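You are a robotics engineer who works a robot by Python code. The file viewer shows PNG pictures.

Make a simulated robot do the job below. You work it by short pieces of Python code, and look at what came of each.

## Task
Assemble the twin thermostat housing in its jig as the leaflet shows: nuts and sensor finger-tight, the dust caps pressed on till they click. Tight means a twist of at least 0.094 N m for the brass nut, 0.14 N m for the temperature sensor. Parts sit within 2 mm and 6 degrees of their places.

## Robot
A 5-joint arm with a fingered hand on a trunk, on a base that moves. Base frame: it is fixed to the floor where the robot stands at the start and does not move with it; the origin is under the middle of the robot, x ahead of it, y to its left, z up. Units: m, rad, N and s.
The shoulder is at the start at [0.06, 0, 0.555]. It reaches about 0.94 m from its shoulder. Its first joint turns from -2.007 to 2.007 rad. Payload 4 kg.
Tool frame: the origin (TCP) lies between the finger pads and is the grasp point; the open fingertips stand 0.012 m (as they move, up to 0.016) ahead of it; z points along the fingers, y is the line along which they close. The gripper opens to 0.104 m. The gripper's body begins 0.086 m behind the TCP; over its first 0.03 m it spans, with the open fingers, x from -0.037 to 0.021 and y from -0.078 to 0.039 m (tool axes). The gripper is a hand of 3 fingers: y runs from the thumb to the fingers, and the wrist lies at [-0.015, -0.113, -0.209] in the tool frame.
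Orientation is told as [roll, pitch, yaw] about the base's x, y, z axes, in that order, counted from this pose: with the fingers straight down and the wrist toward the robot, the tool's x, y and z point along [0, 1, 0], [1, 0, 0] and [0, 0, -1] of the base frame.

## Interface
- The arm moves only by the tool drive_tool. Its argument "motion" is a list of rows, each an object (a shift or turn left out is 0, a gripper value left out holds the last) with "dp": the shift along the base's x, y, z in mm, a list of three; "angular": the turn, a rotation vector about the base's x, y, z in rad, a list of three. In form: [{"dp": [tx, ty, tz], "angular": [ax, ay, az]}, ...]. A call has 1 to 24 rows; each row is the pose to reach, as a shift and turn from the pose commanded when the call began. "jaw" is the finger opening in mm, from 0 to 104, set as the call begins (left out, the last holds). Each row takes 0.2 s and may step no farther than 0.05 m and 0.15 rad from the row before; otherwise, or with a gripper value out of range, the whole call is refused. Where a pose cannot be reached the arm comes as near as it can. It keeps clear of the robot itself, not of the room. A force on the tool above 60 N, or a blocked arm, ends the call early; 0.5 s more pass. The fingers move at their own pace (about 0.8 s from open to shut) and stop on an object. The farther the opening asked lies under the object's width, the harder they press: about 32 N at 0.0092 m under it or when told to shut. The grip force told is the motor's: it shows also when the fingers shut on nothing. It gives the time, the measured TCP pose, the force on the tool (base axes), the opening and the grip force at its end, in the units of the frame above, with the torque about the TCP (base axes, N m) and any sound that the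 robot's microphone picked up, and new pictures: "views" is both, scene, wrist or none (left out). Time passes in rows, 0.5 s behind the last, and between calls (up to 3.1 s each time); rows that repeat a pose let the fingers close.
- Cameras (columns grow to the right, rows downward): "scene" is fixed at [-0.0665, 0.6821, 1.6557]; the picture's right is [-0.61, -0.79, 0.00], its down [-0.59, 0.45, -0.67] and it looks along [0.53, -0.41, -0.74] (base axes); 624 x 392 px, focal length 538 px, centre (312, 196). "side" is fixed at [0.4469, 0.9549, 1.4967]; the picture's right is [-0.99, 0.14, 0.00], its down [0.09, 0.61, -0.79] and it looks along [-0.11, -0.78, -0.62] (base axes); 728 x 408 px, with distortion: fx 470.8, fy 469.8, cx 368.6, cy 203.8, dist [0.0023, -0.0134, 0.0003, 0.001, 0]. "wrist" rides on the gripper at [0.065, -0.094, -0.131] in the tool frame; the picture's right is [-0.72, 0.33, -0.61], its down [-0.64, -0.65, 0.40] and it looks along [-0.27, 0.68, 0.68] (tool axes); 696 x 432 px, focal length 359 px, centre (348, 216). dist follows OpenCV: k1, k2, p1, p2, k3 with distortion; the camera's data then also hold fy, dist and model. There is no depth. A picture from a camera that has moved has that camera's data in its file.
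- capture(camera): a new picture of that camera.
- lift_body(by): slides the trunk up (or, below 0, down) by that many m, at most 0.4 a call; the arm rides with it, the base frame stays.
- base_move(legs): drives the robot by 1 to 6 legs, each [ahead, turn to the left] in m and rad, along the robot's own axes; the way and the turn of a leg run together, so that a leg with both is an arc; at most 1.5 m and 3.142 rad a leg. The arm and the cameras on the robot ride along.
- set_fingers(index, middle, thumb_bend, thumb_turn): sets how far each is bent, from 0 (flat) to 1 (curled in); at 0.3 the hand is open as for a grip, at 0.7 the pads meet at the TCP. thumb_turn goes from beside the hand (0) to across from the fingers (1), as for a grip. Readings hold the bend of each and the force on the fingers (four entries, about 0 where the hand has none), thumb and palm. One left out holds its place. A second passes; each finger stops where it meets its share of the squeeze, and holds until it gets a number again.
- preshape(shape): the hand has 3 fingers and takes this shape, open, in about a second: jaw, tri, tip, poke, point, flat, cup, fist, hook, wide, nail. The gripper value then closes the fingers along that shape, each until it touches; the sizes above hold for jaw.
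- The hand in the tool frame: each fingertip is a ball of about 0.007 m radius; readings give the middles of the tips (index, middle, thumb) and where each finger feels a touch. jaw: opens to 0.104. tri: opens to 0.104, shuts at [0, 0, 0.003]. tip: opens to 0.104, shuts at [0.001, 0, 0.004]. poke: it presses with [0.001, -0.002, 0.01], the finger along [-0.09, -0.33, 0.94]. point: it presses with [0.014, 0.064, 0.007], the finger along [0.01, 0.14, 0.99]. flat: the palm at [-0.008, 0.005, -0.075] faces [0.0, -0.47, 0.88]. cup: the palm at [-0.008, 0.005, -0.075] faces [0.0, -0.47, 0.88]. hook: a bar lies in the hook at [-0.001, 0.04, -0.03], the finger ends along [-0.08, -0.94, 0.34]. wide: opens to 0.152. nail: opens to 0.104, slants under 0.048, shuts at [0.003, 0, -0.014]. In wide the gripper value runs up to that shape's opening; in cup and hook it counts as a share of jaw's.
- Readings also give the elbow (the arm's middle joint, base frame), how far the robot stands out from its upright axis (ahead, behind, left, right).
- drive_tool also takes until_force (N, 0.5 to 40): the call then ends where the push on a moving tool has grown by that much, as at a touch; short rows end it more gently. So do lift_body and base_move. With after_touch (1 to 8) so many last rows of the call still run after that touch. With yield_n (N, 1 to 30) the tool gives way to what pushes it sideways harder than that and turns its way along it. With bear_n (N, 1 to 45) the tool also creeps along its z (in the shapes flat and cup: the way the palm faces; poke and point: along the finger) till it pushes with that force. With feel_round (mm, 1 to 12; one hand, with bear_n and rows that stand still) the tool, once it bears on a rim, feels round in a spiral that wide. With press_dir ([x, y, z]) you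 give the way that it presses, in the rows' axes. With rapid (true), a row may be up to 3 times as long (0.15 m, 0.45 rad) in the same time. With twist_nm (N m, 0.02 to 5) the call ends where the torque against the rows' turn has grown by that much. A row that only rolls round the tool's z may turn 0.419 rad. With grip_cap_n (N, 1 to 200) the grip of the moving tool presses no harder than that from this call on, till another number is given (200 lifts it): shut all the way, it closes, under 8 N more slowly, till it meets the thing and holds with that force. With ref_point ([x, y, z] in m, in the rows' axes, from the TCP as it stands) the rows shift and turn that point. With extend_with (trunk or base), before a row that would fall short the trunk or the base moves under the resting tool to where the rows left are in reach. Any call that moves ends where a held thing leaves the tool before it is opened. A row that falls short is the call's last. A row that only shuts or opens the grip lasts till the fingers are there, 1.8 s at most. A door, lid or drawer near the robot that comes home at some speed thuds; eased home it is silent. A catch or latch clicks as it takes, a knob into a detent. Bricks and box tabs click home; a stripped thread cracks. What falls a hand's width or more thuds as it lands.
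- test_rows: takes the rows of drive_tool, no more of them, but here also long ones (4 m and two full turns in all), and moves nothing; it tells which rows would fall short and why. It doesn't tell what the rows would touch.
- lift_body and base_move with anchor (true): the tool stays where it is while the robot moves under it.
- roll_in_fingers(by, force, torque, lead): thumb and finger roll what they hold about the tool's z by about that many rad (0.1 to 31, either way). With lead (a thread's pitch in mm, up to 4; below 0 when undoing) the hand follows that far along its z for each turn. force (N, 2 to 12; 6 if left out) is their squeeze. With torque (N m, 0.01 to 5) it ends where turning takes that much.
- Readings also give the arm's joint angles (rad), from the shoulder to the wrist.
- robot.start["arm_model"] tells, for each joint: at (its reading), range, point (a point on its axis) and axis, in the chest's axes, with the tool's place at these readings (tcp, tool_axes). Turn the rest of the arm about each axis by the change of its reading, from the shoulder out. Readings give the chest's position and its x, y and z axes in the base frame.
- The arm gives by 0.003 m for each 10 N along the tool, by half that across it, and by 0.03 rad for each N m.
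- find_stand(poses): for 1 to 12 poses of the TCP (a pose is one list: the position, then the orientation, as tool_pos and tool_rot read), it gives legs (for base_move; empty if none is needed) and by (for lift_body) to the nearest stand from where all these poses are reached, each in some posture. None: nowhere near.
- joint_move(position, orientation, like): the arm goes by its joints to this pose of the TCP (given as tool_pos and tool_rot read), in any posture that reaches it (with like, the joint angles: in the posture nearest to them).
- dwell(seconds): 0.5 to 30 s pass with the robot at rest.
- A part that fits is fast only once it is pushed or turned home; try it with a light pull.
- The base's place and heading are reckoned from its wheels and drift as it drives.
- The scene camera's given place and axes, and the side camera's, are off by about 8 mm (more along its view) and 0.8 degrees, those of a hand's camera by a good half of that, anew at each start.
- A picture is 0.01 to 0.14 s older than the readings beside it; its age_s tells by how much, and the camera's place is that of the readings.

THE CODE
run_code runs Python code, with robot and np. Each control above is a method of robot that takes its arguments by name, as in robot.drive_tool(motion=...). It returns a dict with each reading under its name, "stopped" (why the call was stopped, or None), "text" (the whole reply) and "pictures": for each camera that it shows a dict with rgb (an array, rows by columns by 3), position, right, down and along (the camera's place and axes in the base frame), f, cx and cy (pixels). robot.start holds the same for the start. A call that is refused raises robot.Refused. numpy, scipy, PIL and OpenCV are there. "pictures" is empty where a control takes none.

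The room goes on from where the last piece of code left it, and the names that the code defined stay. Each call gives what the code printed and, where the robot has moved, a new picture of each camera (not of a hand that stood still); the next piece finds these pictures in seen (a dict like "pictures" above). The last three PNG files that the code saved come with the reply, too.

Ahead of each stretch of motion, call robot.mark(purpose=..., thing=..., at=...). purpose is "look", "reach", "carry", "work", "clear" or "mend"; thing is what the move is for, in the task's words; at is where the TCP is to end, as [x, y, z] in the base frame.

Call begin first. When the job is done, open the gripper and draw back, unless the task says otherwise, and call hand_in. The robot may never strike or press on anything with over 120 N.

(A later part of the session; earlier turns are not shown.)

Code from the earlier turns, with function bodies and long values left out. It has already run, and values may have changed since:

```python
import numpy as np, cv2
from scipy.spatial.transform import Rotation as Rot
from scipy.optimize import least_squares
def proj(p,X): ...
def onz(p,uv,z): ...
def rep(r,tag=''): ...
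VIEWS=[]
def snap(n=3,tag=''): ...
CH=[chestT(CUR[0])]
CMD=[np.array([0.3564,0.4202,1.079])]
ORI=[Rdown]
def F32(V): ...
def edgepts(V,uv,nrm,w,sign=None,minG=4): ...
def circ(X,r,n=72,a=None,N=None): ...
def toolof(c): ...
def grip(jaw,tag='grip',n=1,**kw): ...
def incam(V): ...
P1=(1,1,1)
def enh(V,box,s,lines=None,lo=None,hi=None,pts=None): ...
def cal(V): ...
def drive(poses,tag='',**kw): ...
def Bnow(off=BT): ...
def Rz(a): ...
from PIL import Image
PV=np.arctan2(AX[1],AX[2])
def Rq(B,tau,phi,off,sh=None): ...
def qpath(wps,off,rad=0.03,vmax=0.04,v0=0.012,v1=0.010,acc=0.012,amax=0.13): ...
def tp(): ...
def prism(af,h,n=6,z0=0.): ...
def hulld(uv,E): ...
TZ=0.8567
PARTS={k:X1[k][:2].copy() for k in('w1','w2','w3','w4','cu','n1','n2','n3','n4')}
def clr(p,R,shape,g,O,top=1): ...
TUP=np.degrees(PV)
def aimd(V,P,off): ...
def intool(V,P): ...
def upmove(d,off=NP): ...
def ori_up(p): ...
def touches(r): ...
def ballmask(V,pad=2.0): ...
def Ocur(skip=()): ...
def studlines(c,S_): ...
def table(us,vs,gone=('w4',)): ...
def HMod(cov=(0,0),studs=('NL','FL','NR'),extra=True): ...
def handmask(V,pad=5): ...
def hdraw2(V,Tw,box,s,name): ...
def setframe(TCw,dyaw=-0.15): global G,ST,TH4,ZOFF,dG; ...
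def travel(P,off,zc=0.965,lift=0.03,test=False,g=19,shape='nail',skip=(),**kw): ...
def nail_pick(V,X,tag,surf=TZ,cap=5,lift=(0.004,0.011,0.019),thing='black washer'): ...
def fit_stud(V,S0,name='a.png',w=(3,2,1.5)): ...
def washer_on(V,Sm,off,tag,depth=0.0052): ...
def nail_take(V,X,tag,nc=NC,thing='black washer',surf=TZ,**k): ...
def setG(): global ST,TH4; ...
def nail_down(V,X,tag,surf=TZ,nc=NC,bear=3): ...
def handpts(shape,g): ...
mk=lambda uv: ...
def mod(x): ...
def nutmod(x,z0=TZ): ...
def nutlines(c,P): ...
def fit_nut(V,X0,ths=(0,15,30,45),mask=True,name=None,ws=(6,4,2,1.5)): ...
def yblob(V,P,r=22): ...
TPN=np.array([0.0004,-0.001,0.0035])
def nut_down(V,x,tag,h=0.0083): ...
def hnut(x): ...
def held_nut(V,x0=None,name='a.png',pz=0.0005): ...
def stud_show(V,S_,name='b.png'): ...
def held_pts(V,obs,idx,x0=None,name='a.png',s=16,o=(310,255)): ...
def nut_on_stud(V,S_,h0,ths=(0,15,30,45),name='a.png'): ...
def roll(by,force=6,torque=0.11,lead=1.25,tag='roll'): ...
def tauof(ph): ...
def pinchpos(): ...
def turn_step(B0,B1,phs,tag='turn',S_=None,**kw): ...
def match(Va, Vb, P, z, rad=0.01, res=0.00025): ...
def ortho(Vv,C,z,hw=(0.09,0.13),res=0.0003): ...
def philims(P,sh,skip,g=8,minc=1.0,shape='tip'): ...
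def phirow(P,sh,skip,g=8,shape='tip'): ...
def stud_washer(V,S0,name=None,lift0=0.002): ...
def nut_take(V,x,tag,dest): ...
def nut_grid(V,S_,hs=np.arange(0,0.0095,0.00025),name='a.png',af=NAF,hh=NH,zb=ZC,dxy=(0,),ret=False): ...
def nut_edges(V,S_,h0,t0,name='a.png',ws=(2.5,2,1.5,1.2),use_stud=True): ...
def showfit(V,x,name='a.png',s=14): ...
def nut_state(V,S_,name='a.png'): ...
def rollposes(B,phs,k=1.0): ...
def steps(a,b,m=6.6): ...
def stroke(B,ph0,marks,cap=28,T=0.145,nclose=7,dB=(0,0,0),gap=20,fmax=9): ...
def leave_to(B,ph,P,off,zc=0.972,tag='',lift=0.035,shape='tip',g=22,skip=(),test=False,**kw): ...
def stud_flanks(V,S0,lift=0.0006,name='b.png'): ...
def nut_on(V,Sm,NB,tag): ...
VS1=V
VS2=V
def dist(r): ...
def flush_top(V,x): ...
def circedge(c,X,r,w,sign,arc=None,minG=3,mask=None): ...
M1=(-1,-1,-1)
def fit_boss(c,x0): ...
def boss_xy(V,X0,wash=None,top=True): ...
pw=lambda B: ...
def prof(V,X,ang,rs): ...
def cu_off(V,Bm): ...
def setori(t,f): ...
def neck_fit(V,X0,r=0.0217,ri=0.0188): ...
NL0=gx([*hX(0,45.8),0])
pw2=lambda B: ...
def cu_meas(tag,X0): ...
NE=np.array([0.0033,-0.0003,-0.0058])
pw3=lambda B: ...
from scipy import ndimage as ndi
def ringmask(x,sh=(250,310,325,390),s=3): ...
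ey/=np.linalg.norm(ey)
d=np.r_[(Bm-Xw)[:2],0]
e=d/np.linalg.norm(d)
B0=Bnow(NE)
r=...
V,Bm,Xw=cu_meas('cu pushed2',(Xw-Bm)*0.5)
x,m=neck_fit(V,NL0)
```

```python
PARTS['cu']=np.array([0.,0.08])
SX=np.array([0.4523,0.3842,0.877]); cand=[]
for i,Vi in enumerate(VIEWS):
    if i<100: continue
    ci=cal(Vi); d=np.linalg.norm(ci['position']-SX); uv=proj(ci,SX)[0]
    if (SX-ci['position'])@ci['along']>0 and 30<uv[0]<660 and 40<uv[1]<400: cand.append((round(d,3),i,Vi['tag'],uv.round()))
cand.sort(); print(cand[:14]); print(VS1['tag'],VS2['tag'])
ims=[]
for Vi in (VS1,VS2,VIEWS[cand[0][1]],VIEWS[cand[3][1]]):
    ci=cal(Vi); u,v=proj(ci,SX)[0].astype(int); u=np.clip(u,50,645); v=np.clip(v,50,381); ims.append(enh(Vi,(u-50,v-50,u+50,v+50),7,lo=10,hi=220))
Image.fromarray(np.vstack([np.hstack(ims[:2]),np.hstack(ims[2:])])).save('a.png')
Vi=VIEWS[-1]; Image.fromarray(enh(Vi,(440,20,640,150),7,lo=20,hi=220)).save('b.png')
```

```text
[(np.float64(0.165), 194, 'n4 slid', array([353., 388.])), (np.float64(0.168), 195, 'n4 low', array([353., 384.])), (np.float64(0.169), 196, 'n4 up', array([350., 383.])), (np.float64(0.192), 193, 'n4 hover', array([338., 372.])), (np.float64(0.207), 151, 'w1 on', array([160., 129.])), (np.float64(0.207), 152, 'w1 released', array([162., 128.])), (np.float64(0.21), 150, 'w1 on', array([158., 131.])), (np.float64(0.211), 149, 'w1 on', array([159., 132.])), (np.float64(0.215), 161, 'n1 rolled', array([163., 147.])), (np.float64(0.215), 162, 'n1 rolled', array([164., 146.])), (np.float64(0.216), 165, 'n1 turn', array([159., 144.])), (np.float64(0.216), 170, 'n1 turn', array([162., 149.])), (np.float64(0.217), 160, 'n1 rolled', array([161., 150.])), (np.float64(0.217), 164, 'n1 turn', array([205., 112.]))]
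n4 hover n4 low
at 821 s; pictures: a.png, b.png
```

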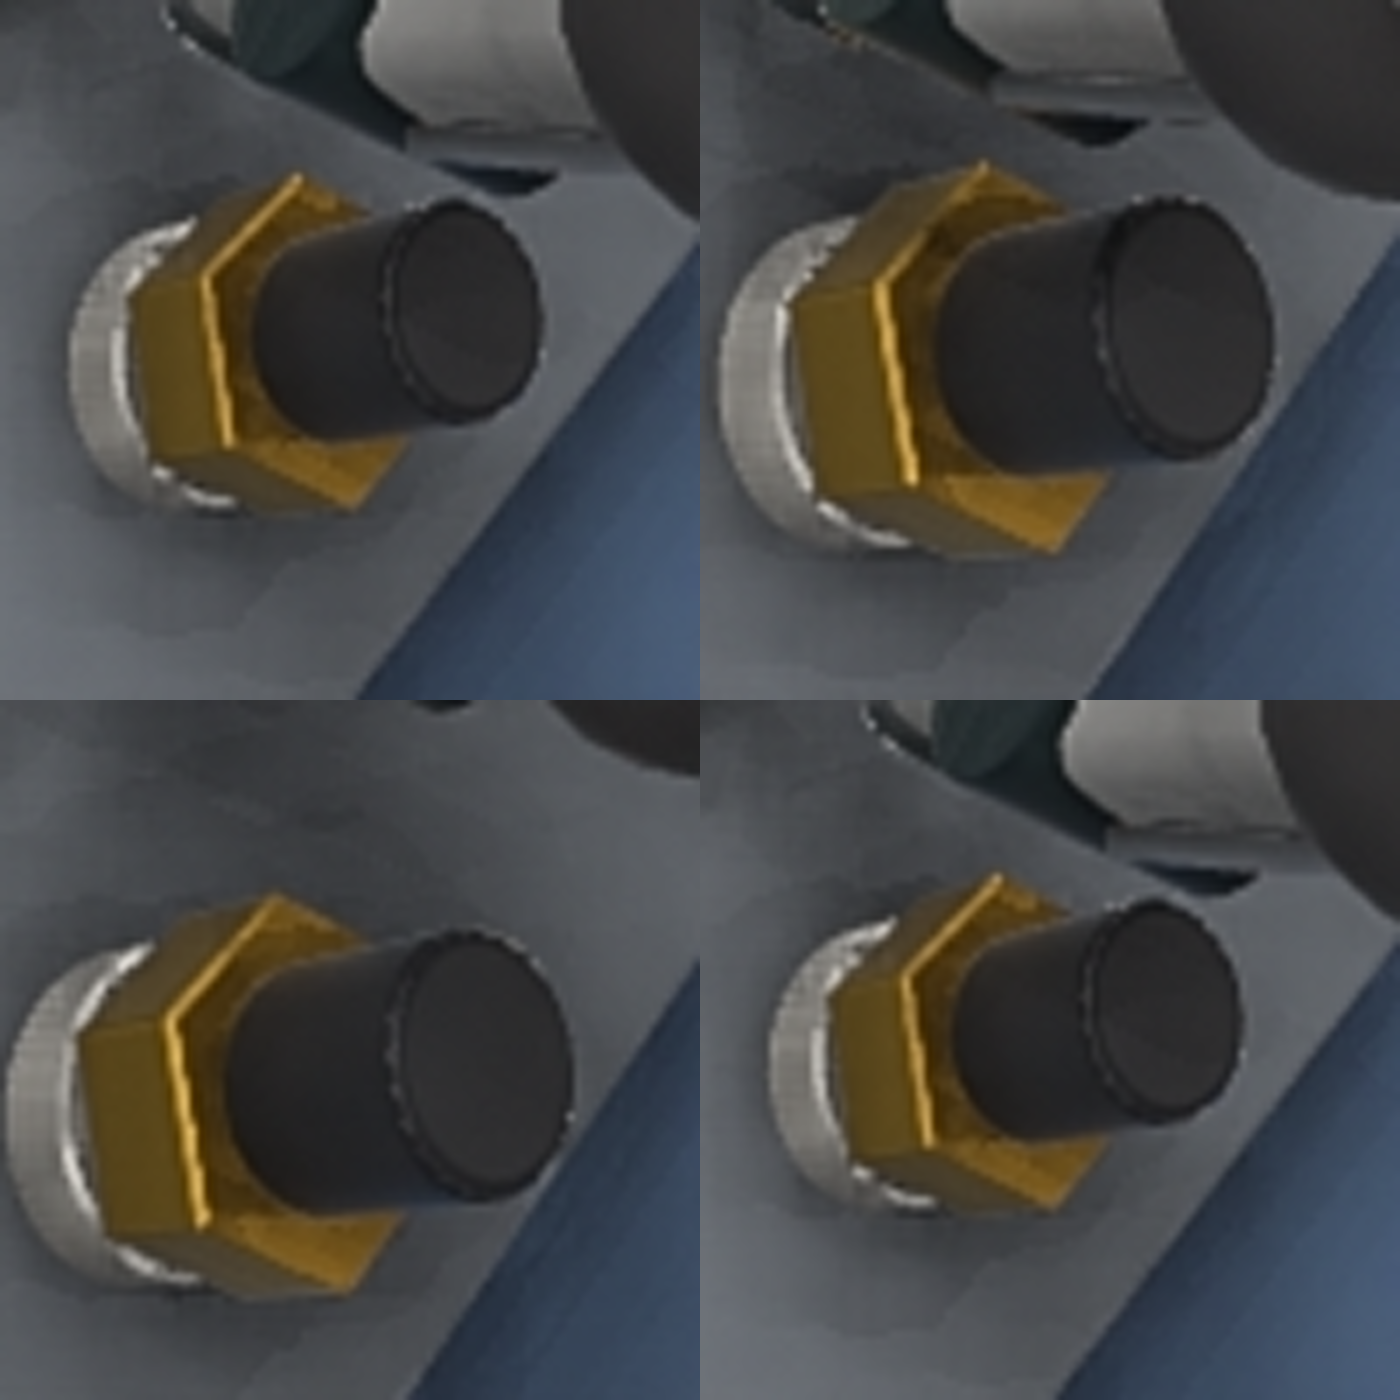

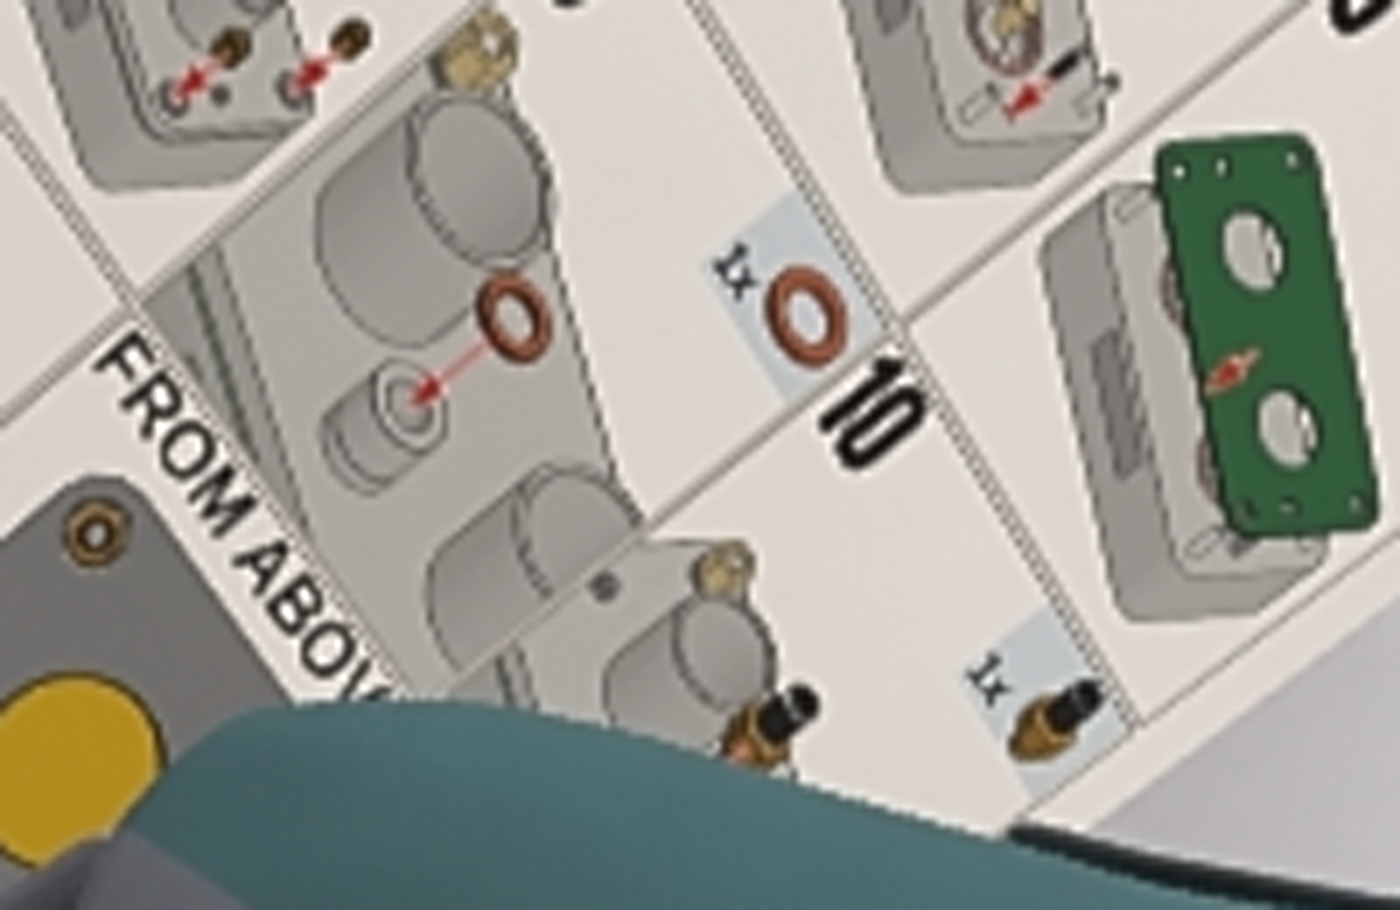

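```python
def org(Vi):
    u,v=proj(cal(Vi),SX)[0].astype(int); return np.array([np.clip(u,50,645)-50,np.clip(v,50,381)-50])
obs={193:dict(top=[(300,175),(205,282),(228,447),(357,508)],bot=[(130,297),(152,462)],o=(0,0)),
     195:dict(top=[(985,165),(876,288),(914,483),(1058,552)],bot=[(793,305),(820,500)],o=(700,0)),
     194:dict(top=[(277,893),(168,1022),(203,1222),(350,1292)],bot=[(80,1040),(108,1240)],o=(0,700))}
def hexc(x,y,af,sp,z,ks): a=sp+np.radians(30+60*np.array(ks)); return np.c_[x+af/2/np.cos(np.pi/6)*np.cos(a),y+af/2/np.cos(np.pi/6)*np.sin(a),0*a+z]
cs={i:cal(VIEWS[i]) for i in obs}
X_=np.array([onz(cs[193],org(VIEWS[193])+np.array(p)/7,0.877) for p in obs[193]['top']]).reshape(-1,3); print(X_,np.degrees(np.arctan2(*(X_-SX).T[1::-1])))
a0=np.arctan2(*(X_[0]-SX)[1::-1])
def f(x):
    res=[]
    for j,(i,o) in enumerate(obs.items()):
        dx=x[6+2*j:8+2*j]
        for key,z,ks in (('top',x[4],(0,1,2,3)),('bot',x[5],(1,2))):
            res.append((proj(cs[i],hexc(x[0]+dx[0],x[1]+dx[1],x[2],x[3],z,ks))-(org(VIEWS[i])+(np.array(o[key])-o['o'])/7)).ravel()/0.4)
    return np.concatenate(res+[x[6:]/0.0005])
so=least_squares(f,[*SX[:2],0.019,a0-np.pi/6,0.877,0.869]+[0]*6,x_scale=[1e-3]*3+[0.05]+[1e-3]*8); xs=so.x; print((xs[[0,1,2,4,5]]*1e3).round(2),np.degrees(xs[3])%60,np.abs(so.fun).mean())
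ci=cs[195]; A=xs[:2]+xs[8:10]
def cylfit(ci,A,r,z0,z1,sign,arc):
    x=np.array([r,z1])
    for w in (3,2,1.5):
        E=circedge(ci,np.r_[A,x[1]],x[0],w,sign,arc=arc); x=least_squares(lambda x:hulld(proj(ci,circ(np.r_[A,x[1]],x[0])),E),x,loss='soft_l1',f_scale=0.3,x_scale=1e-3).x
    return x
bt=cylfit(ci,A,0.0068,0,0.8925,P1,(75,180)); hb=cylfit(ci,A,0.0105,0,TZ,M1,(0,80)); print('black r,ztop',bt,'holder foot',hb)
L=[proj(ci,hexc(*A,xs[2],xs[3],z,range(7))) for z in xs[4:6]]+[proj(ci,circ(np.r_[A,bt[1]],bt[0])),proj(ci,circ(np.r_[A,xs[4]],bt[0])),proj(ci,circ(np.r_[A,hb[1]],hb[0])),proj(ci,circ(np.r_[A,hb[1]+0.007],hb[0]))]
o=org(VIEWS[195]); Image.fromarray(enh(VIEWS[195],(o[0]-5,o[1]+10,o[0]+95,o[1]+95),11,lo=10,hi=200,lines=L)).save('a.png')
```

```text
[[0.4537 0.3962 0.877 ]
 [0.4431 0.3931 0.877 ]
 [0.4402 0.3832 0.877 ]
 [0.4481 0.3752 0.877 ]] [  83.2678  136.0211 -175.1021 -115.017 ]
[454.63 384.6   19.47 871.27 861.47] 44.823486818183085 0.5662773369063165
black r,ztop [-0.007  0.888] holder foot [0.0102 0.8584]
at 821 s; pictures: a.png
```

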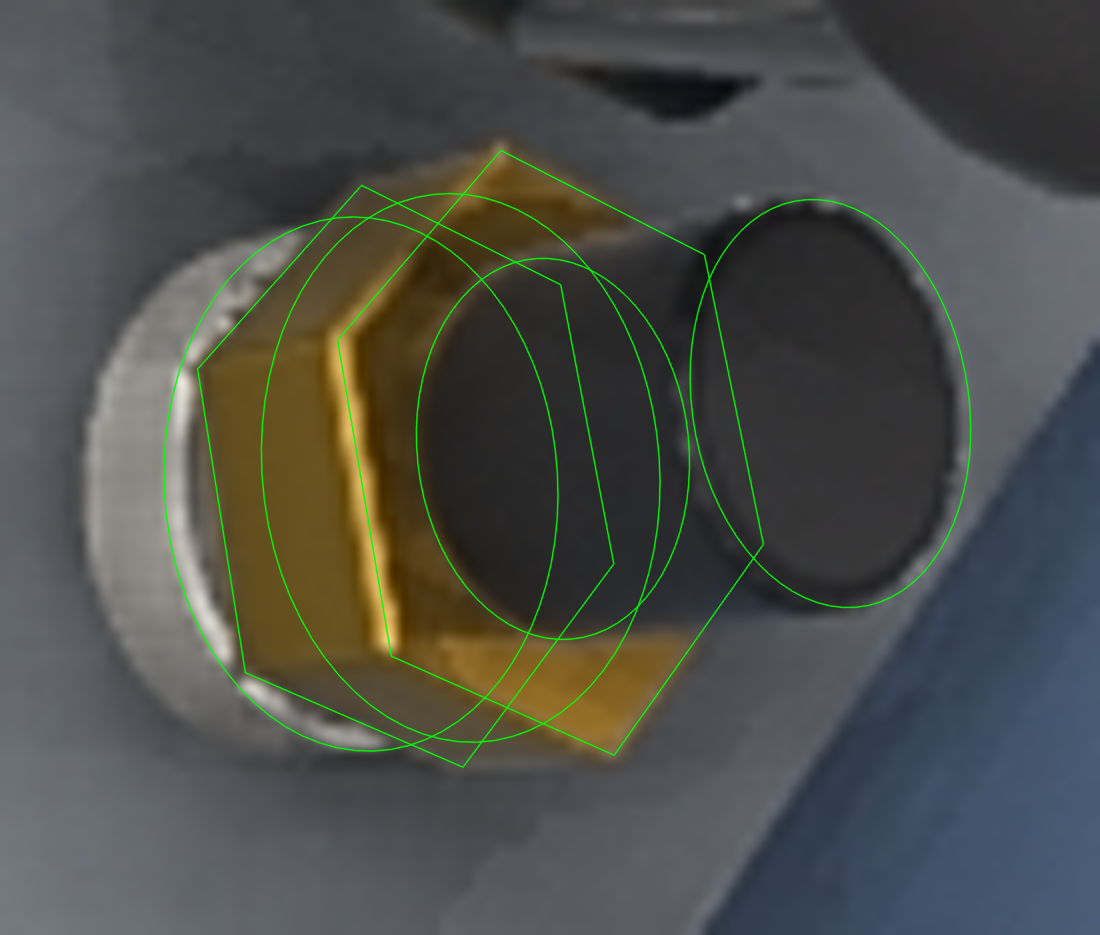

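```python
def sens_lines(ci,A,S,sp):
    return [proj(ci,hexc(*A[:2],S['af'],sp,z,range(7))) for z in (S['zt'],S['zb'])]+[proj(ci,circ(np.r_[A[:2],z],r)) for z,r in ((S['zk'],S['rk']),(S['zt'],S['rk']),(TZ,S['rh']),(S['zh'],S['rh']))]
x=np.r_[0.4520,0.3850,0.0188,xs[3],0.8775,0.868,np.zeros(6),0.0108,0.0066,0.8935,0.8645]
for w in (4,2.5,1.5):
    Ed={}
    for j,i in enumerate(obs):
        A=x[:2]+x[6+2*j:8+2*j]; Ed[i]=(circedge(cs[i],np.r_[A,TZ],x[12],w,M1,arc=(0,75)),circedge(cs[i],np.r_[A,x[14]],x[13],w,P1,arc=(100,180)),circedge(cs[i],np.r_[A,x[4]],x[13],w,(1,0.5,-1),arc=(0,80),minG=2))
    def f2(x):
        res=[f(x[:12])]
        for j,i in enumerate(obs):
            A=x[:2]+x[6+2*j:8+2*j]
            for E,(z,r_) in zip(Ed[i],((TZ,x[12]),(x[14],x[13]),(x[4],x[13]))): res.append(hulld(proj(cs[i],circ(np.r_[A,z],r_)),E)/0.6)
        return np.concatenate(res)
    so=least_squares(f2,x,loss='soft_l1',x_scale=[1e-3]*3+[0.05]+[1e-3]*12); x=so.x
print((x*1e3).round(2),np.degrees(x[3])%60,np.abs(so.fun).mean())
SE=dict(af=x[2],zt=x[4],zb=x[5],rh=x[12],rk=x[13],zk=x[14],zh=0.8645); SA=x[:2].copy(); SP=x[3]
o=org(VIEWS[195]); im1=enh(VIEWS[195],(o[0]-5,o[1]+10,o[0]+95,o[1]+95),9,lo=10,hi=200,lines=sens_lines(cs[195],SA+x[8:10],SE,SP))
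Vi=VIEWS[188]; 
for i in (186,187,188,189,192,218,219): 
    ci=cal(VIEWS[i]); print(i,VIEWS[i]['tag'],proj(ci,SX)[0].round(),np.linalg.norm(ci['position']-SX).round(3))
ci=cal(VIEWS[192]); u,v=proj(ci,SX)[0].astype(int); u=np.clip(u,50,645); v=np.clip(v,43,389)
im2=enh(VIEWS[192],(u-40,v-42,u+40,v+43),9,lo=10,hi=200,lines=sens_lines(ci,SA,SE,SP))
Image.fromarray(np.hstack([im1,im2])).save('a.png')
```

```text
[451.56 385.66  18.95 784.19 875.57 865.99   0.36  -0.22   0.09   0.1   -0.58   0.11   9.65   6.58 891.17 864.5 ] 44.93065892198178 0.31641510292469166
186 n2 over NL [301. 128.] 0.323
187 n2 on [317. 111.] 0.309
188 n2 rolled [319. 109.] 0.307
189 n2 rolled [320. 107.] 0.305
192 n2 stroke [320. 116.] 0.309
218 cu up [526. 262.] 0.288
219 cu over boss [194.   1.] 0.317
at 821 s; pictures: a.png
```

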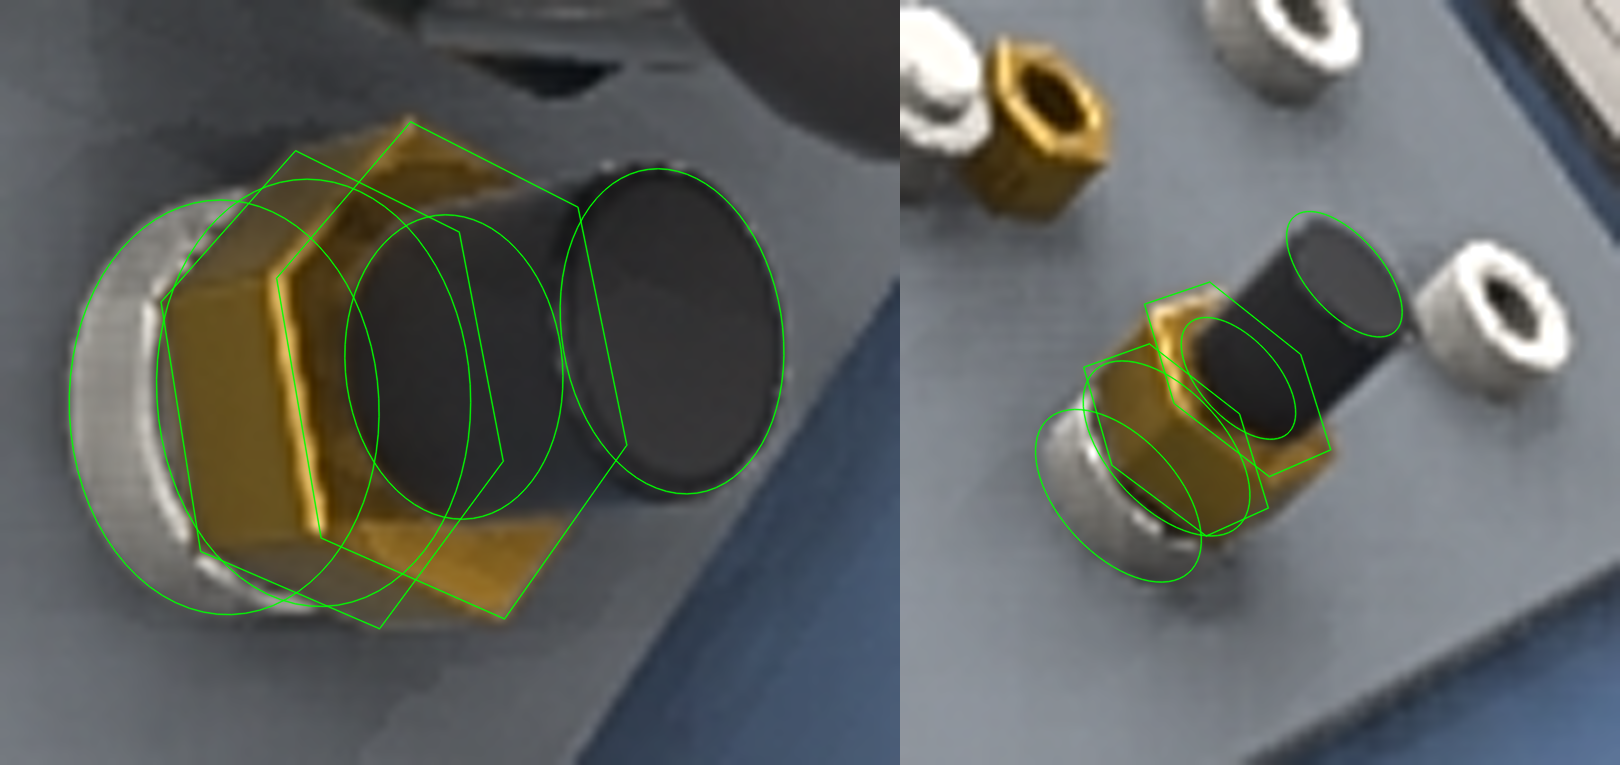

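```python
ORI[0]=ori_up
robot.mark(purpose='clear',thing='copper washer',at=[float(v) for v in CMD[0]+[-0.002,0,0.012]])
B0=Bnow(TPN); t0,f0=tp(); P=np.r_[SA+[0.0002,-0.0003],0.9035]; d=np.r_[(P-B0)[:2],0]; e=d/np.linalg.norm(d)
wps=[(B0-ey*0.003+[0,0,0.008],t0,f0),(B0-ey*0.003+[0,0,0.036],TUP,2),(np.r_[(B0+d*0.35)[:2],0.956],TUP,0),(np.r_[(B0+d*0.8)[:2],0.945],TUP,0),(P,TUP,0)]
P_=[pw3(Bnow(NE)-ey*0.0015+[0,0,0.0012])]+qpath(wps,TPN,0.02,0.042,0.008,0.010); cl=[clr(p,R,'nail',24,Ocur(('boss',))) for p,R in P_]; print(len(P_),sorted([c_[0]+(i,) for i,c_ in enumerate(cl) if c_])[:5])
print(clr(*P_[-1],'tip',96,Ocur(),2),clr(*Rq(np.r_[SA,0.8835],PV,0,TPN),'tip',96,Ocur(('sensor',)),2))
robot.mark(purpose='reach',thing='temperature sensor',at=[float(v) for v in Rq(np.r_[SA,0.8835],PV,0,TPN)[0]])
r=drive(P_,'to sensor')
if not r['stopped']: r=rep(robot.preshape(shape='tip'),'tip'); print(r['fingertips'])
V=snap(4,'sensor hover'); V['ch']=CH[0]; c=cal(V); u,v=proj(c,np.r_[SA,0.875])[0].astype(int)
Image.fromarray(enh(V,(u-50,v-45,u+50,v+45),10,lo=10,hi=200,lines=sens_lines(c,SA,SE,SP))).save('a.png')
```

```text
11 [(3.2, 'mPIP', 'neckR', 0), (11.1, 'mPIP', 'neckR', 1), (24.0, 'itip', 'neckL', 3), (24.5, 'ttip', 'sensor', 10), (25.2, 'iDIP', 'neckL', 2)]
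[(34.5, 'itip', 'dw1top'), (35.1, 'itip', 'dw2top')] [(18.6, 'itip', 'dw1top'), (19.0, 'itip', 'dw2top')]
to sensor | clock=823.9 pos=[0.4547, 0.3863, 0.9079] rot=[0.007, -0.011, 0.588] force=[0.4, 0.1, 0.0] torque=[0.03, 0.06, 0.0] gap=0.0244 grip=0.0  
    joints allow a turn about the tool's z of: [0.0, 0.0]
tip | clock=824.8 pos=[0.4547, 0.3863, 0.9079] rot=[0.007, -0.009, 0.587] force=[-0.4, -0.5, -0.1] torque=[0.02, 0.01, -0.01] gap=0.0894 grip=0.1  
[[0.0, 0.0584, 0.0021], [-0.0085, -0.004, -0.0469], [0.0007, -0.0568, 0.0025]]
at 825 s; pictures: scene, wrist, side, a.png
```

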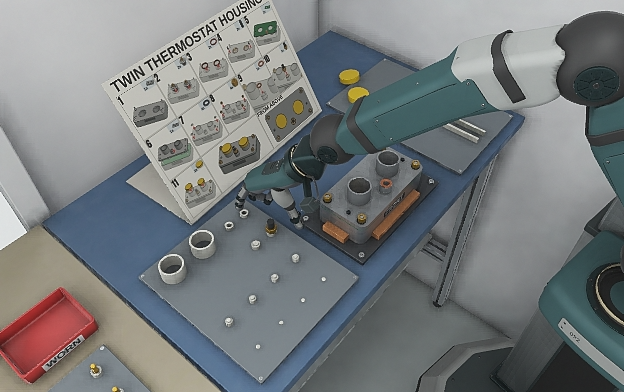

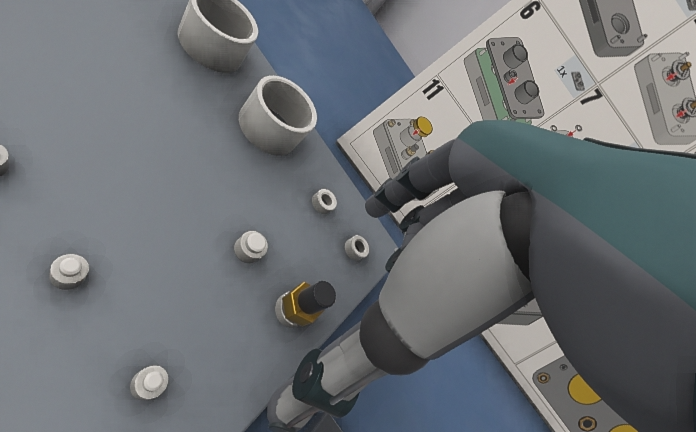

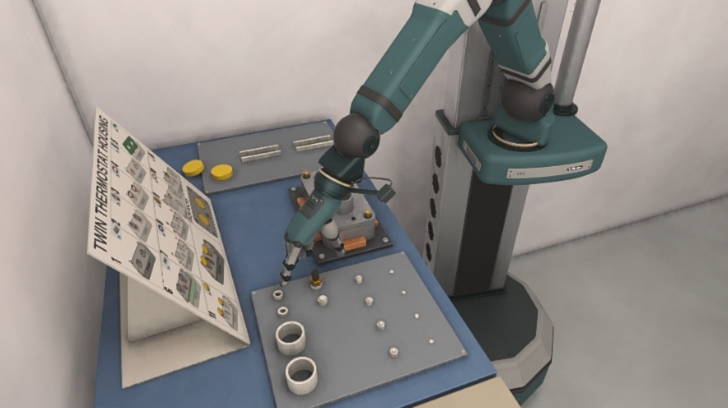

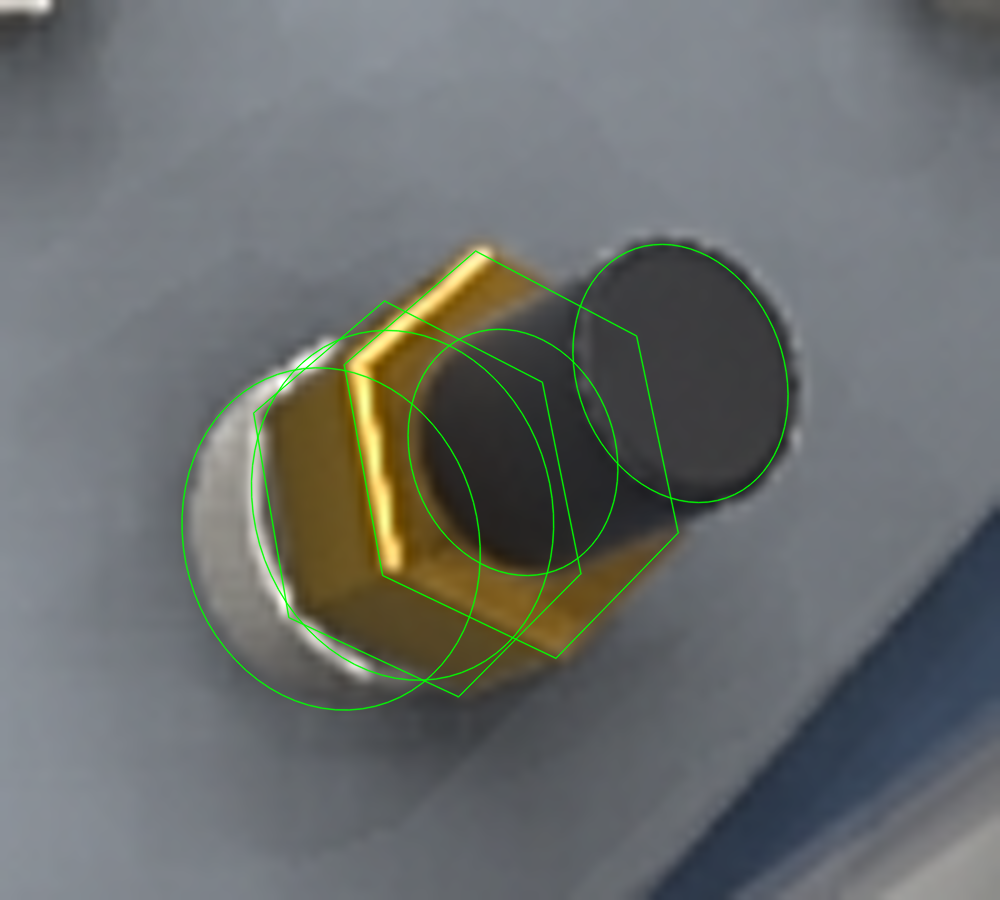

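```python
import cv2
SH=dict(hh=SE['zt']-SE['zb'],hk=SE['zk']-SE['zt'],hs=SE['zb']-TZ,rs=0.006)
def sens_parts(t,R,sp):
    # t: centre of hex top; R: columns x,y,up
    Rs=R@Rz(sp); return [t+prism(SE['af'],SH['hh'],6,-SH['hh'])@Rs.T,t+prism(2*SH['rs'],SH['hs'],36,-SH['hh']-SH['hs'])@Rs.T,t+prism(2*SE['rk'],SH['hk'],36,0)@Rs.T]
def hmask(c,P,box,s=3):
    M=np.zeros(((box[3]-box[1])*s,(box[2]-box[0])*s),np.uint8); p=np.round((proj(c,P)-[box[0],box[1]])*s*16-8).astype(np.int32); cv2.fillConvexPoly(M,cv2.convexHull(p),255,cv2.LINE_8,4); return M
def sens_render(c,parts,box,stub=True,s=6):
    H,S_,K=[hmask(c,P,box,s) for P in parts]; B=(H|S_ if stub else H)&~K; dn=lambda M:ndi.gaussian_filter(M.reshape(box[3]-box[1],s,box[2]-box[0],s).mean((1,3))/255,0.7); return dn(B),dn(K)
def brass(V,box):
    im=F32(V)[box[1]:box[3],box[0]:box[2]]; return np.clip(((im[...,0]-im[...,2])/(im[...,0]+im[...,2]+8)+0.04)/0.46,0,1)
def sens_fit(V,c,pose,x0,prior,box,vis=None,stub=True,dark=None):
    Tb=brass(V,box); vis=np.ones_like(Tb,bool) if vis is None else vis; x0=np.array(x0,float); prior=np.array(prior,float)
    def f(x):
        B,K=sens_render(c,sens_parts(*pose(x)),box,stub); return np.r_[(B-Tb)[vis]/0.3,(x-x0)/prior]
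    st=np.where(prior<0.02,2e-4,0.02); so=least_squares(f,x0,x_scale=st,jac=lambda x:np.stack([(f(x+d)-f(x-d))/(2*d.sum()) for d in np.diag(st)],1),max_nfev=40); return so.x,so.cost
def sens_draw(c,t,R,sp):
    H,S_,K=sens_parts(t,R,sp); cl=lambda P:proj(c,np.vstack([P,P[:1]])); return [cl(H[:6]),cl(H[6:]),cl(S_[:36]),cl(K[:36]),cl(K[36:])]
box=(u-40,v-35,u+40,v+35)
pose=lambda x:(np.r_[x[:2],SE['zt']],np.eye(3),x[2])
x,cost=sens_fit(V,c,pose,[*SA,SP],[0.003,0.003,0.3],box,stub=False); print((x[:2]*1e3).round(2),np.degrees(x[2]),cost); SA2=x[:2].copy()
Image.fromarray(enh(V,(u-50,v-45,u+50,v+45),10,lo=10,hi=200,lines=sens_draw(c,*pose(x)))).save('a.png')
Bt=aimd(V,np.r_[SA2,0.8838],TPN); B0=Bnow(TPN); print(((Bt-B0)*1e3).round(2))
r=drive([Rq(Bt+(B0-Bt)*k,PV,0,TPN) for k in (0.93,0.8,0.6,0.38,0.18,0.05,0)],'down sensor',jaw=22,grip_cap_n=20); print(r['fingertips'],r['finger forces'])
V=snap(4,'sensor open'); V['ch']=CH[0]; c=cal(V); u,v=proj(c,np.r_[SA2,0.875])[0].astype(int); print(intool(V,np.r_[SA2,0.8838]))
Image.fromarray(enh(V,(u-50,v-50,u+60,v+45),10,lo=10,hi=200,lines=sens_draw(c,*pose(x)))).save('b.png')
```

```text
[452.5  385.56] 45.40884404930684 191.25183922830053
[  0.04  -1.18 -21.2 ]
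down sensor | clock=829.1 pos=[0.4539, 0.3854, 0.8873] rot=[0.007, -0.009, 0.587] force=[0.2, 0.4, -0.9] torque=[-0.03, -0.02, 0.02] gap=0.0226 grip=0.1  
    touch: [[0.0016, 0.0045, 0.0026], -, [0.0001, -0.0092, 0.0027]]
    joints allow a turn about the tool's z of: [0.0, 0.0]
[[0.0009, 0.0109, 0.0015], [-0.0087, -0.0046, -0.048], [0.0009, -0.0154, 0.002]] [1.0, 0.0, 0.1, 0.0, 0.8, 0.0]
[ 0.19 -0.98  2.68]
at 829 s; pictures: scene, wrist, side, a.png, b.png
```

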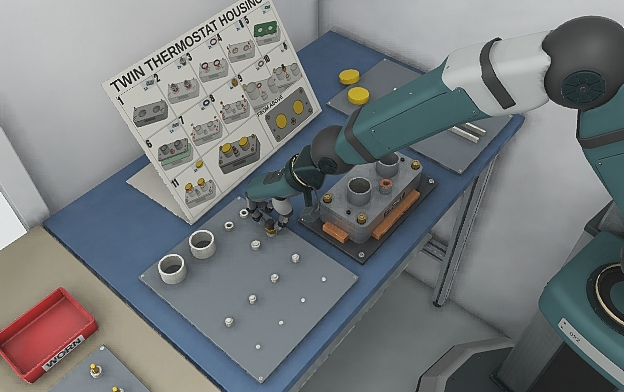

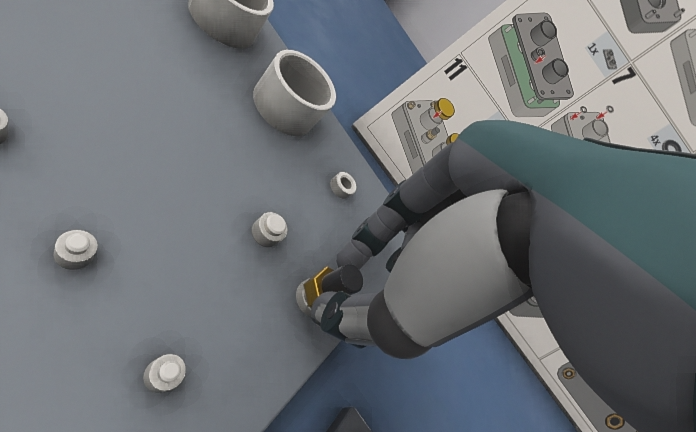

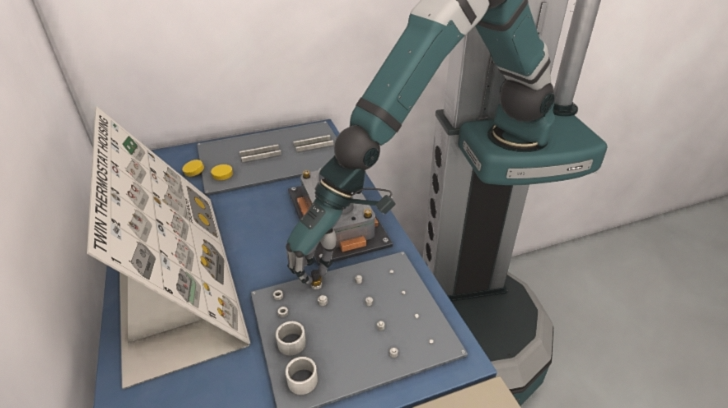

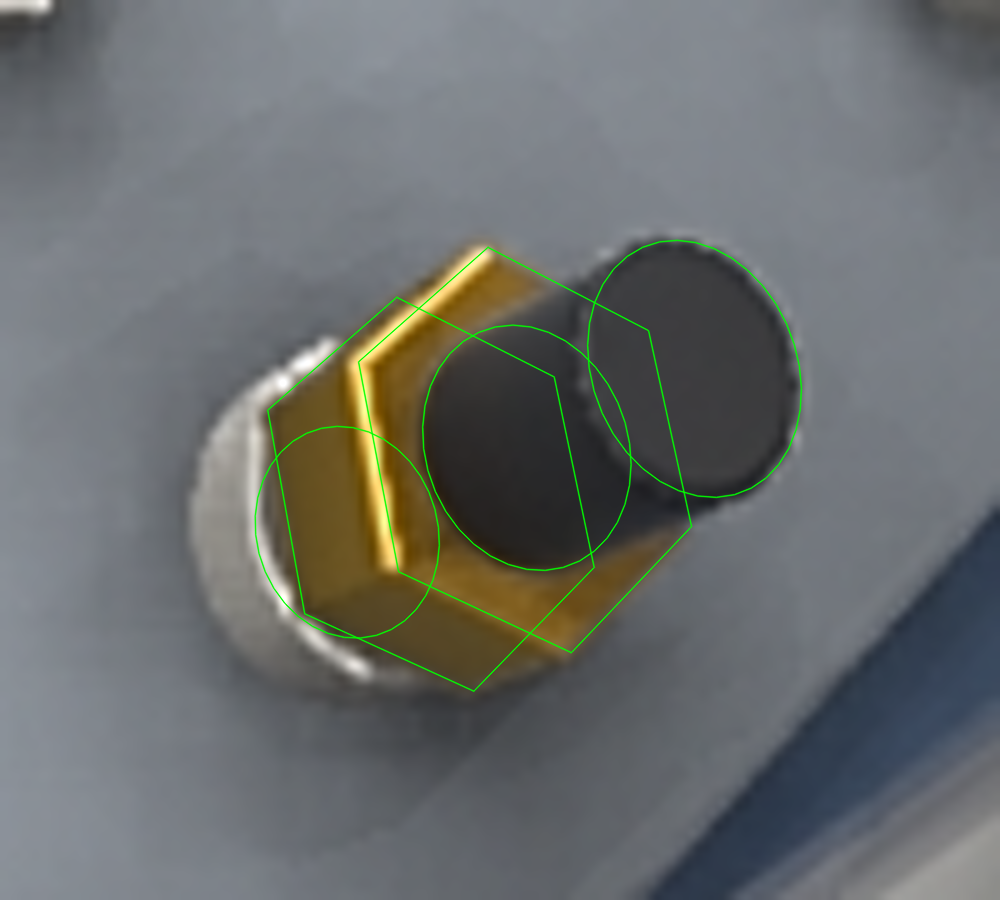

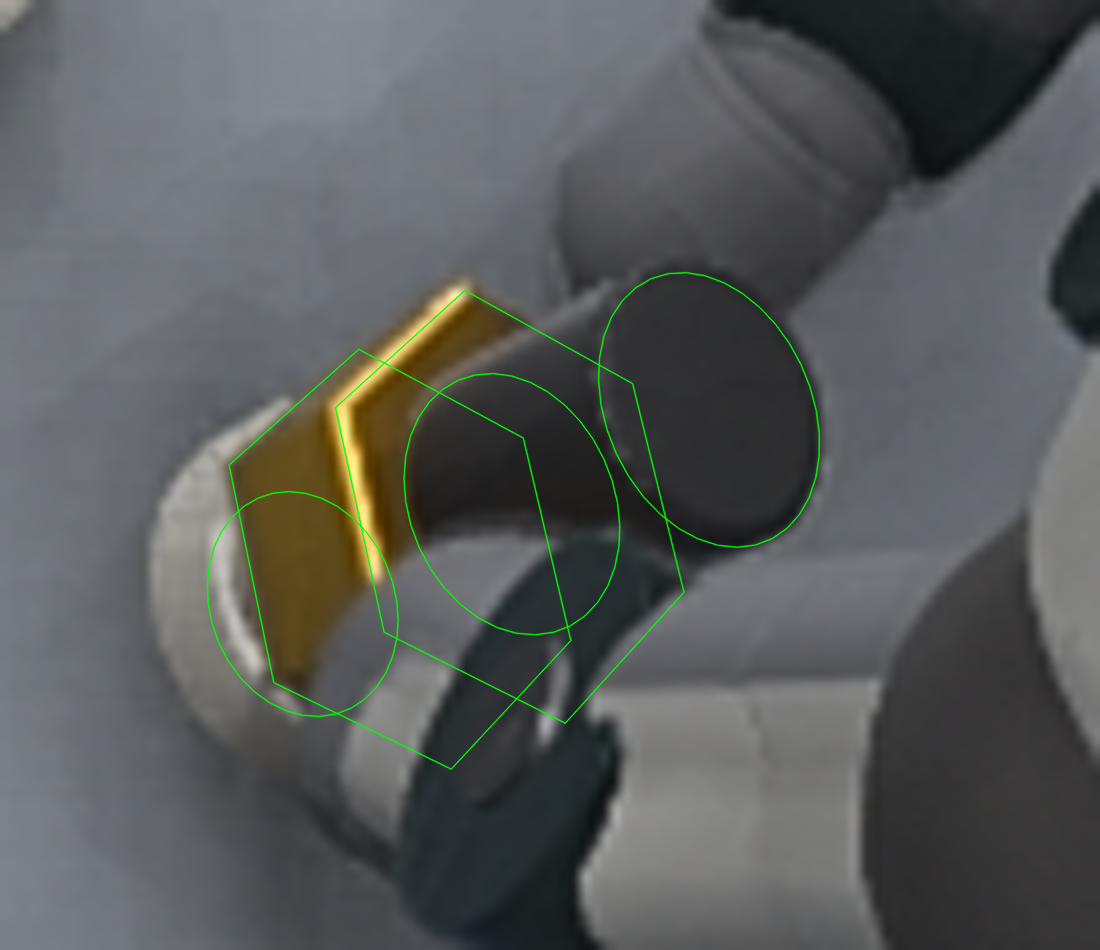

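```python
r=grip(0,'pinch sensor',n=4,grip_cap_n=7)
robot.mark(purpose='carry',thing='temperature sensor',at=[0.378,0.176,0.956])
if r['finger forces'][0]>3 and r['finger forces'][4]>3:
    r=drive([upmove([0,0,z],TPN) for z in (0.002,0.006,0.011,0.016)],'lift sensor'); print(r['fingertips'],r['finger forces'])
V=snap(5,'sensor up'); V['ch']=CH[0]; c=cal(V); ci=incam(V)
Image.fromarray(enh(V,(275,240,385,335),10,lo=10,hi=200)).save('b.png')
```

```text
pinch sensor | clock=831.1 pos=[0.4539, 0.3855, 0.8877] rot=[0.007, -0.009, 0.587] force=[0.0, -0.3, 0.6] torque=[0.0, 0.03, -0.03] gap=0.0093 grip=6.9  
    mean force: [-0.1, 0.1, 0.35]
    touch: [[0.001, 0.0068, 0.005], -, [0.0, -0.0081, 0.0039]]
    joints allow a turn about the tool's z of: [0.0, 0.0]
   tips [[0.0012, 0.0101, 0.004], [-0.0075, -0.0038, -0.0556], [-0.0005, -0.0141, 0.0028]] ff [7.1, 0.0, 0.1, 0.0, 6.8, 0.0]
lift sensor | clock=832.3 pos=[0.4534, 0.3861, 0.9015] rot=[0.007, -0.009, 0.587] force=[0.4, -0.4, -0.5] torque=[0.03, 0.02, -0.04] gap=0.0092 grip=6.4  
    touch: [[0.0013, 0.0062, 0.0034], -, [0.0002, -0.0084, 0.0043]]
    joints allow a turn about the tool's z of: [0.0, 0.0]
[[0.0012, 0.0101, 0.004], [-0.0081, -0.0027, -0.0588], [-0.0005, -0.0141, 0.0028]] [6.9, 0.0, 0.1, 0.0, 6.6, 0.1]
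at 832 s; pictures: scene, wrist, side, b.png
```

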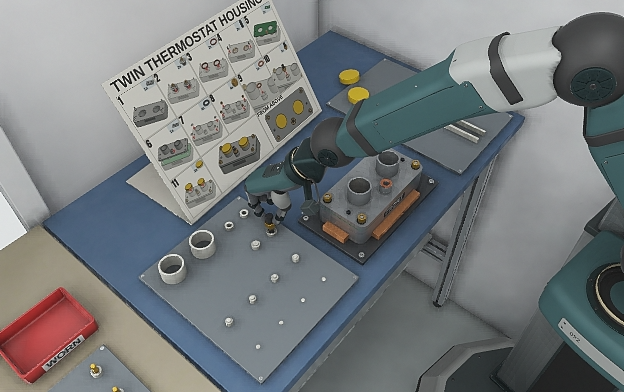

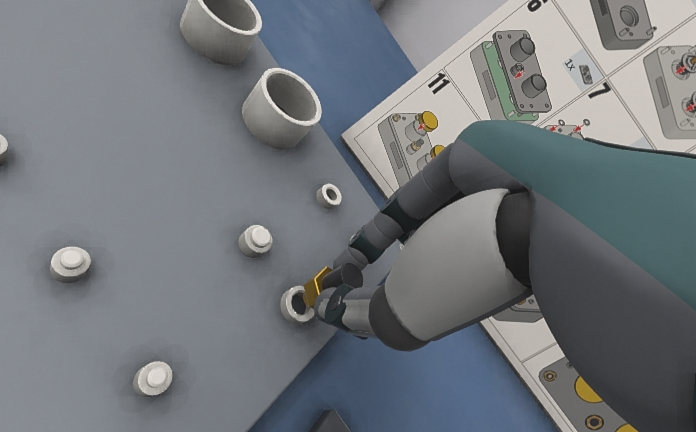

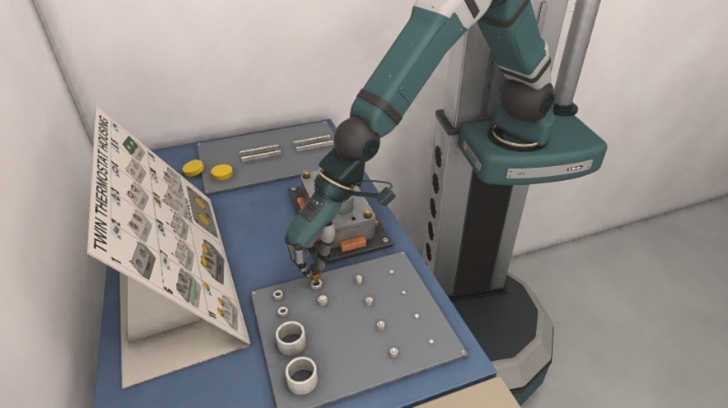

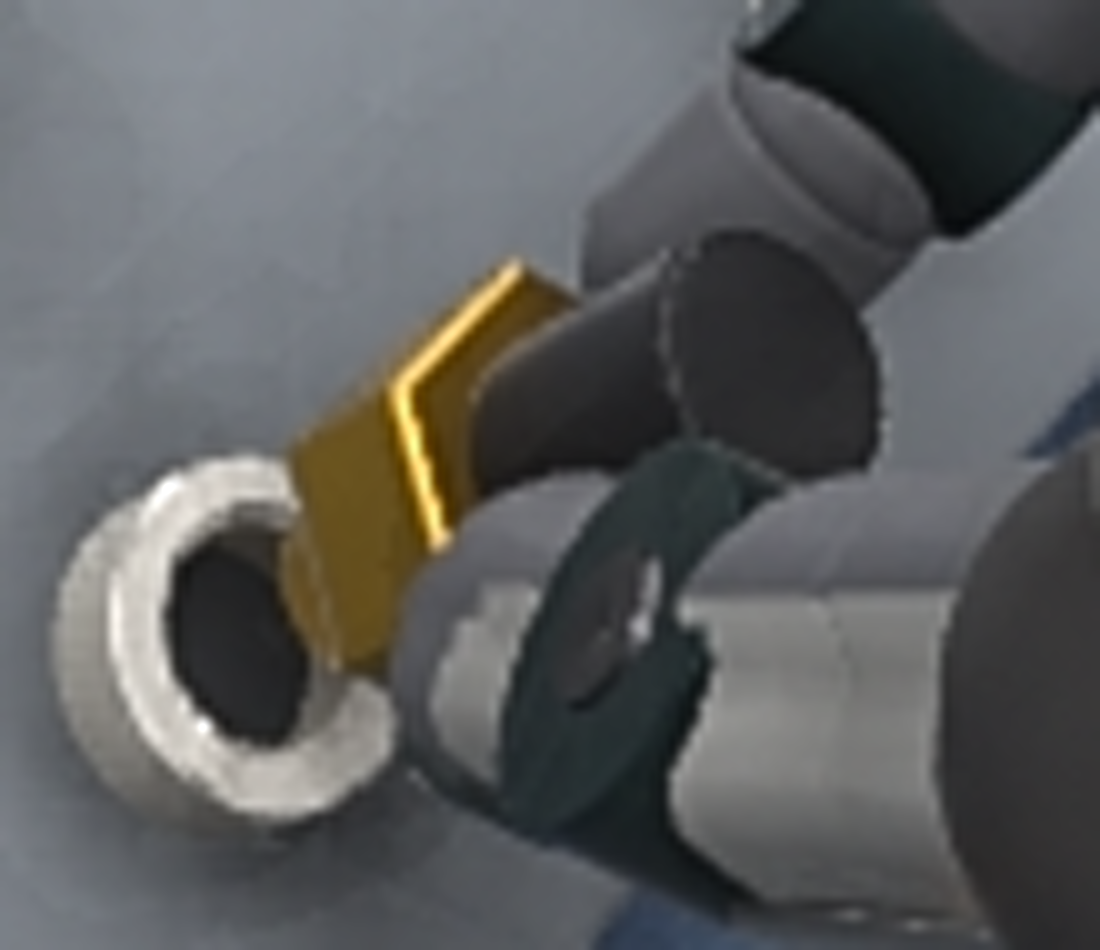

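```python
def sens_held(V,x0=None,name='a.png',stub=True,extra=None,prior=(0.001,0.001,0.0008,0.06,0.06,0.5)):
    c=cal(V); pa,Ra=toolof(c); F_=np.diag([1,-1,-1.]); box=(292,255,345,320)
    pose=lambda x:(pa+Ra@x[:3],Ra@Rot.from_rotvec([x[3],x[4],0]).as_matrix()@F_,x[5])
    yy,xx=np.mgrid[box[1]:box[3],box[0]:box[2]]; tb=proj(c,pa+Ra@np.array(V['r']['fingertips'][2]))[0]
    vis=np.hypot(xx+.5-tb[0],yy+.5-tb[1])>18.0
    if extra is not None: vis&=extra(xx,yy)
    x=np.array(x0,float); x0=x.copy(); prior=np.array(prior); Tb=brass(V,box); st=np.array([2e-4]*3+[0.015]*3)
    for w in (3,2,1.5):
        t,R,sp=pose(x); top=t+R[:,2]*SH['hk']; a=np.radians(np.arange(0,360,6.)); ring=lambda t,R:t+R[:,2]*(SH['hk']-0.0002)+np.c_[np.cos(a),np.sin(a),0*a]@R.T*SE['rk']
        uv=proj(c,ring(t,R)); n=uv-uv.mean(0); n/=np.linalg.norm(n,axis=1)[:,None]; m=(n[:,0]>-0.3)&(n[:,1]<0.45); E,ok=edgepts(c,uv[m],n[m],w,P1,2); E=E[ok]
        def f(x):
            t,R,sp=pose(x); B,K=sens_render(c,sens_parts(t,R,sp),box,stub); return np.r_[(B-Tb)[vis]/0.3,hulld(proj(c,ring(t,R)),E)/0.4,(x-x0)/prior]
        so=least_squares(f,x,x_scale=st,loss='soft_l1',jac=lambda x:np.stack([(f(x+d)-f(x-d))/(2*d.sum()) for d in np.diag(st)],1),max_nfev=25); x=so.x
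    t,R,sp=pose(x); tip=t-R[:,2]*(SH['hh']+SH['hs']); print('hex top in tool',(x[:3]*1e3).round(2),'tilt in tool',np.degrees(x[3:5]).round(1),'spin',np.degrees(x[5]).round(1),'tip in tool',((tip-pa)@Ra*1e3).round(2),'world tilt',np.degrees(R[:2,2]).round(1),'cost',round(so.cost))
    if name: Image.fromarray(enh(V,(275,240,385,335),10,lo=10,hi=200,lines=sens_draw(c,t,R,sp))).save(name)
    return x,(tip-pa)@Ra,(t,R,sp)
pa,Ra=toolof(c); sp0=np.radians(45.4)-np.arctan2(Ra[1,0],Ra[0,0])
xsn,TIP,_=sens_held(V,[0.0003,-0.0012,0.011,0,0,sp0])
```

```text
hex top in tool [-0.09  0.03 11.07] tilt in tool [ 2.1 -3.2] spin -74.6 tip in tool [-1.13 -0.67 29.9 ] world tilt [-0.3  3.2] cost 234
at 832 s; pictures: a.png
```

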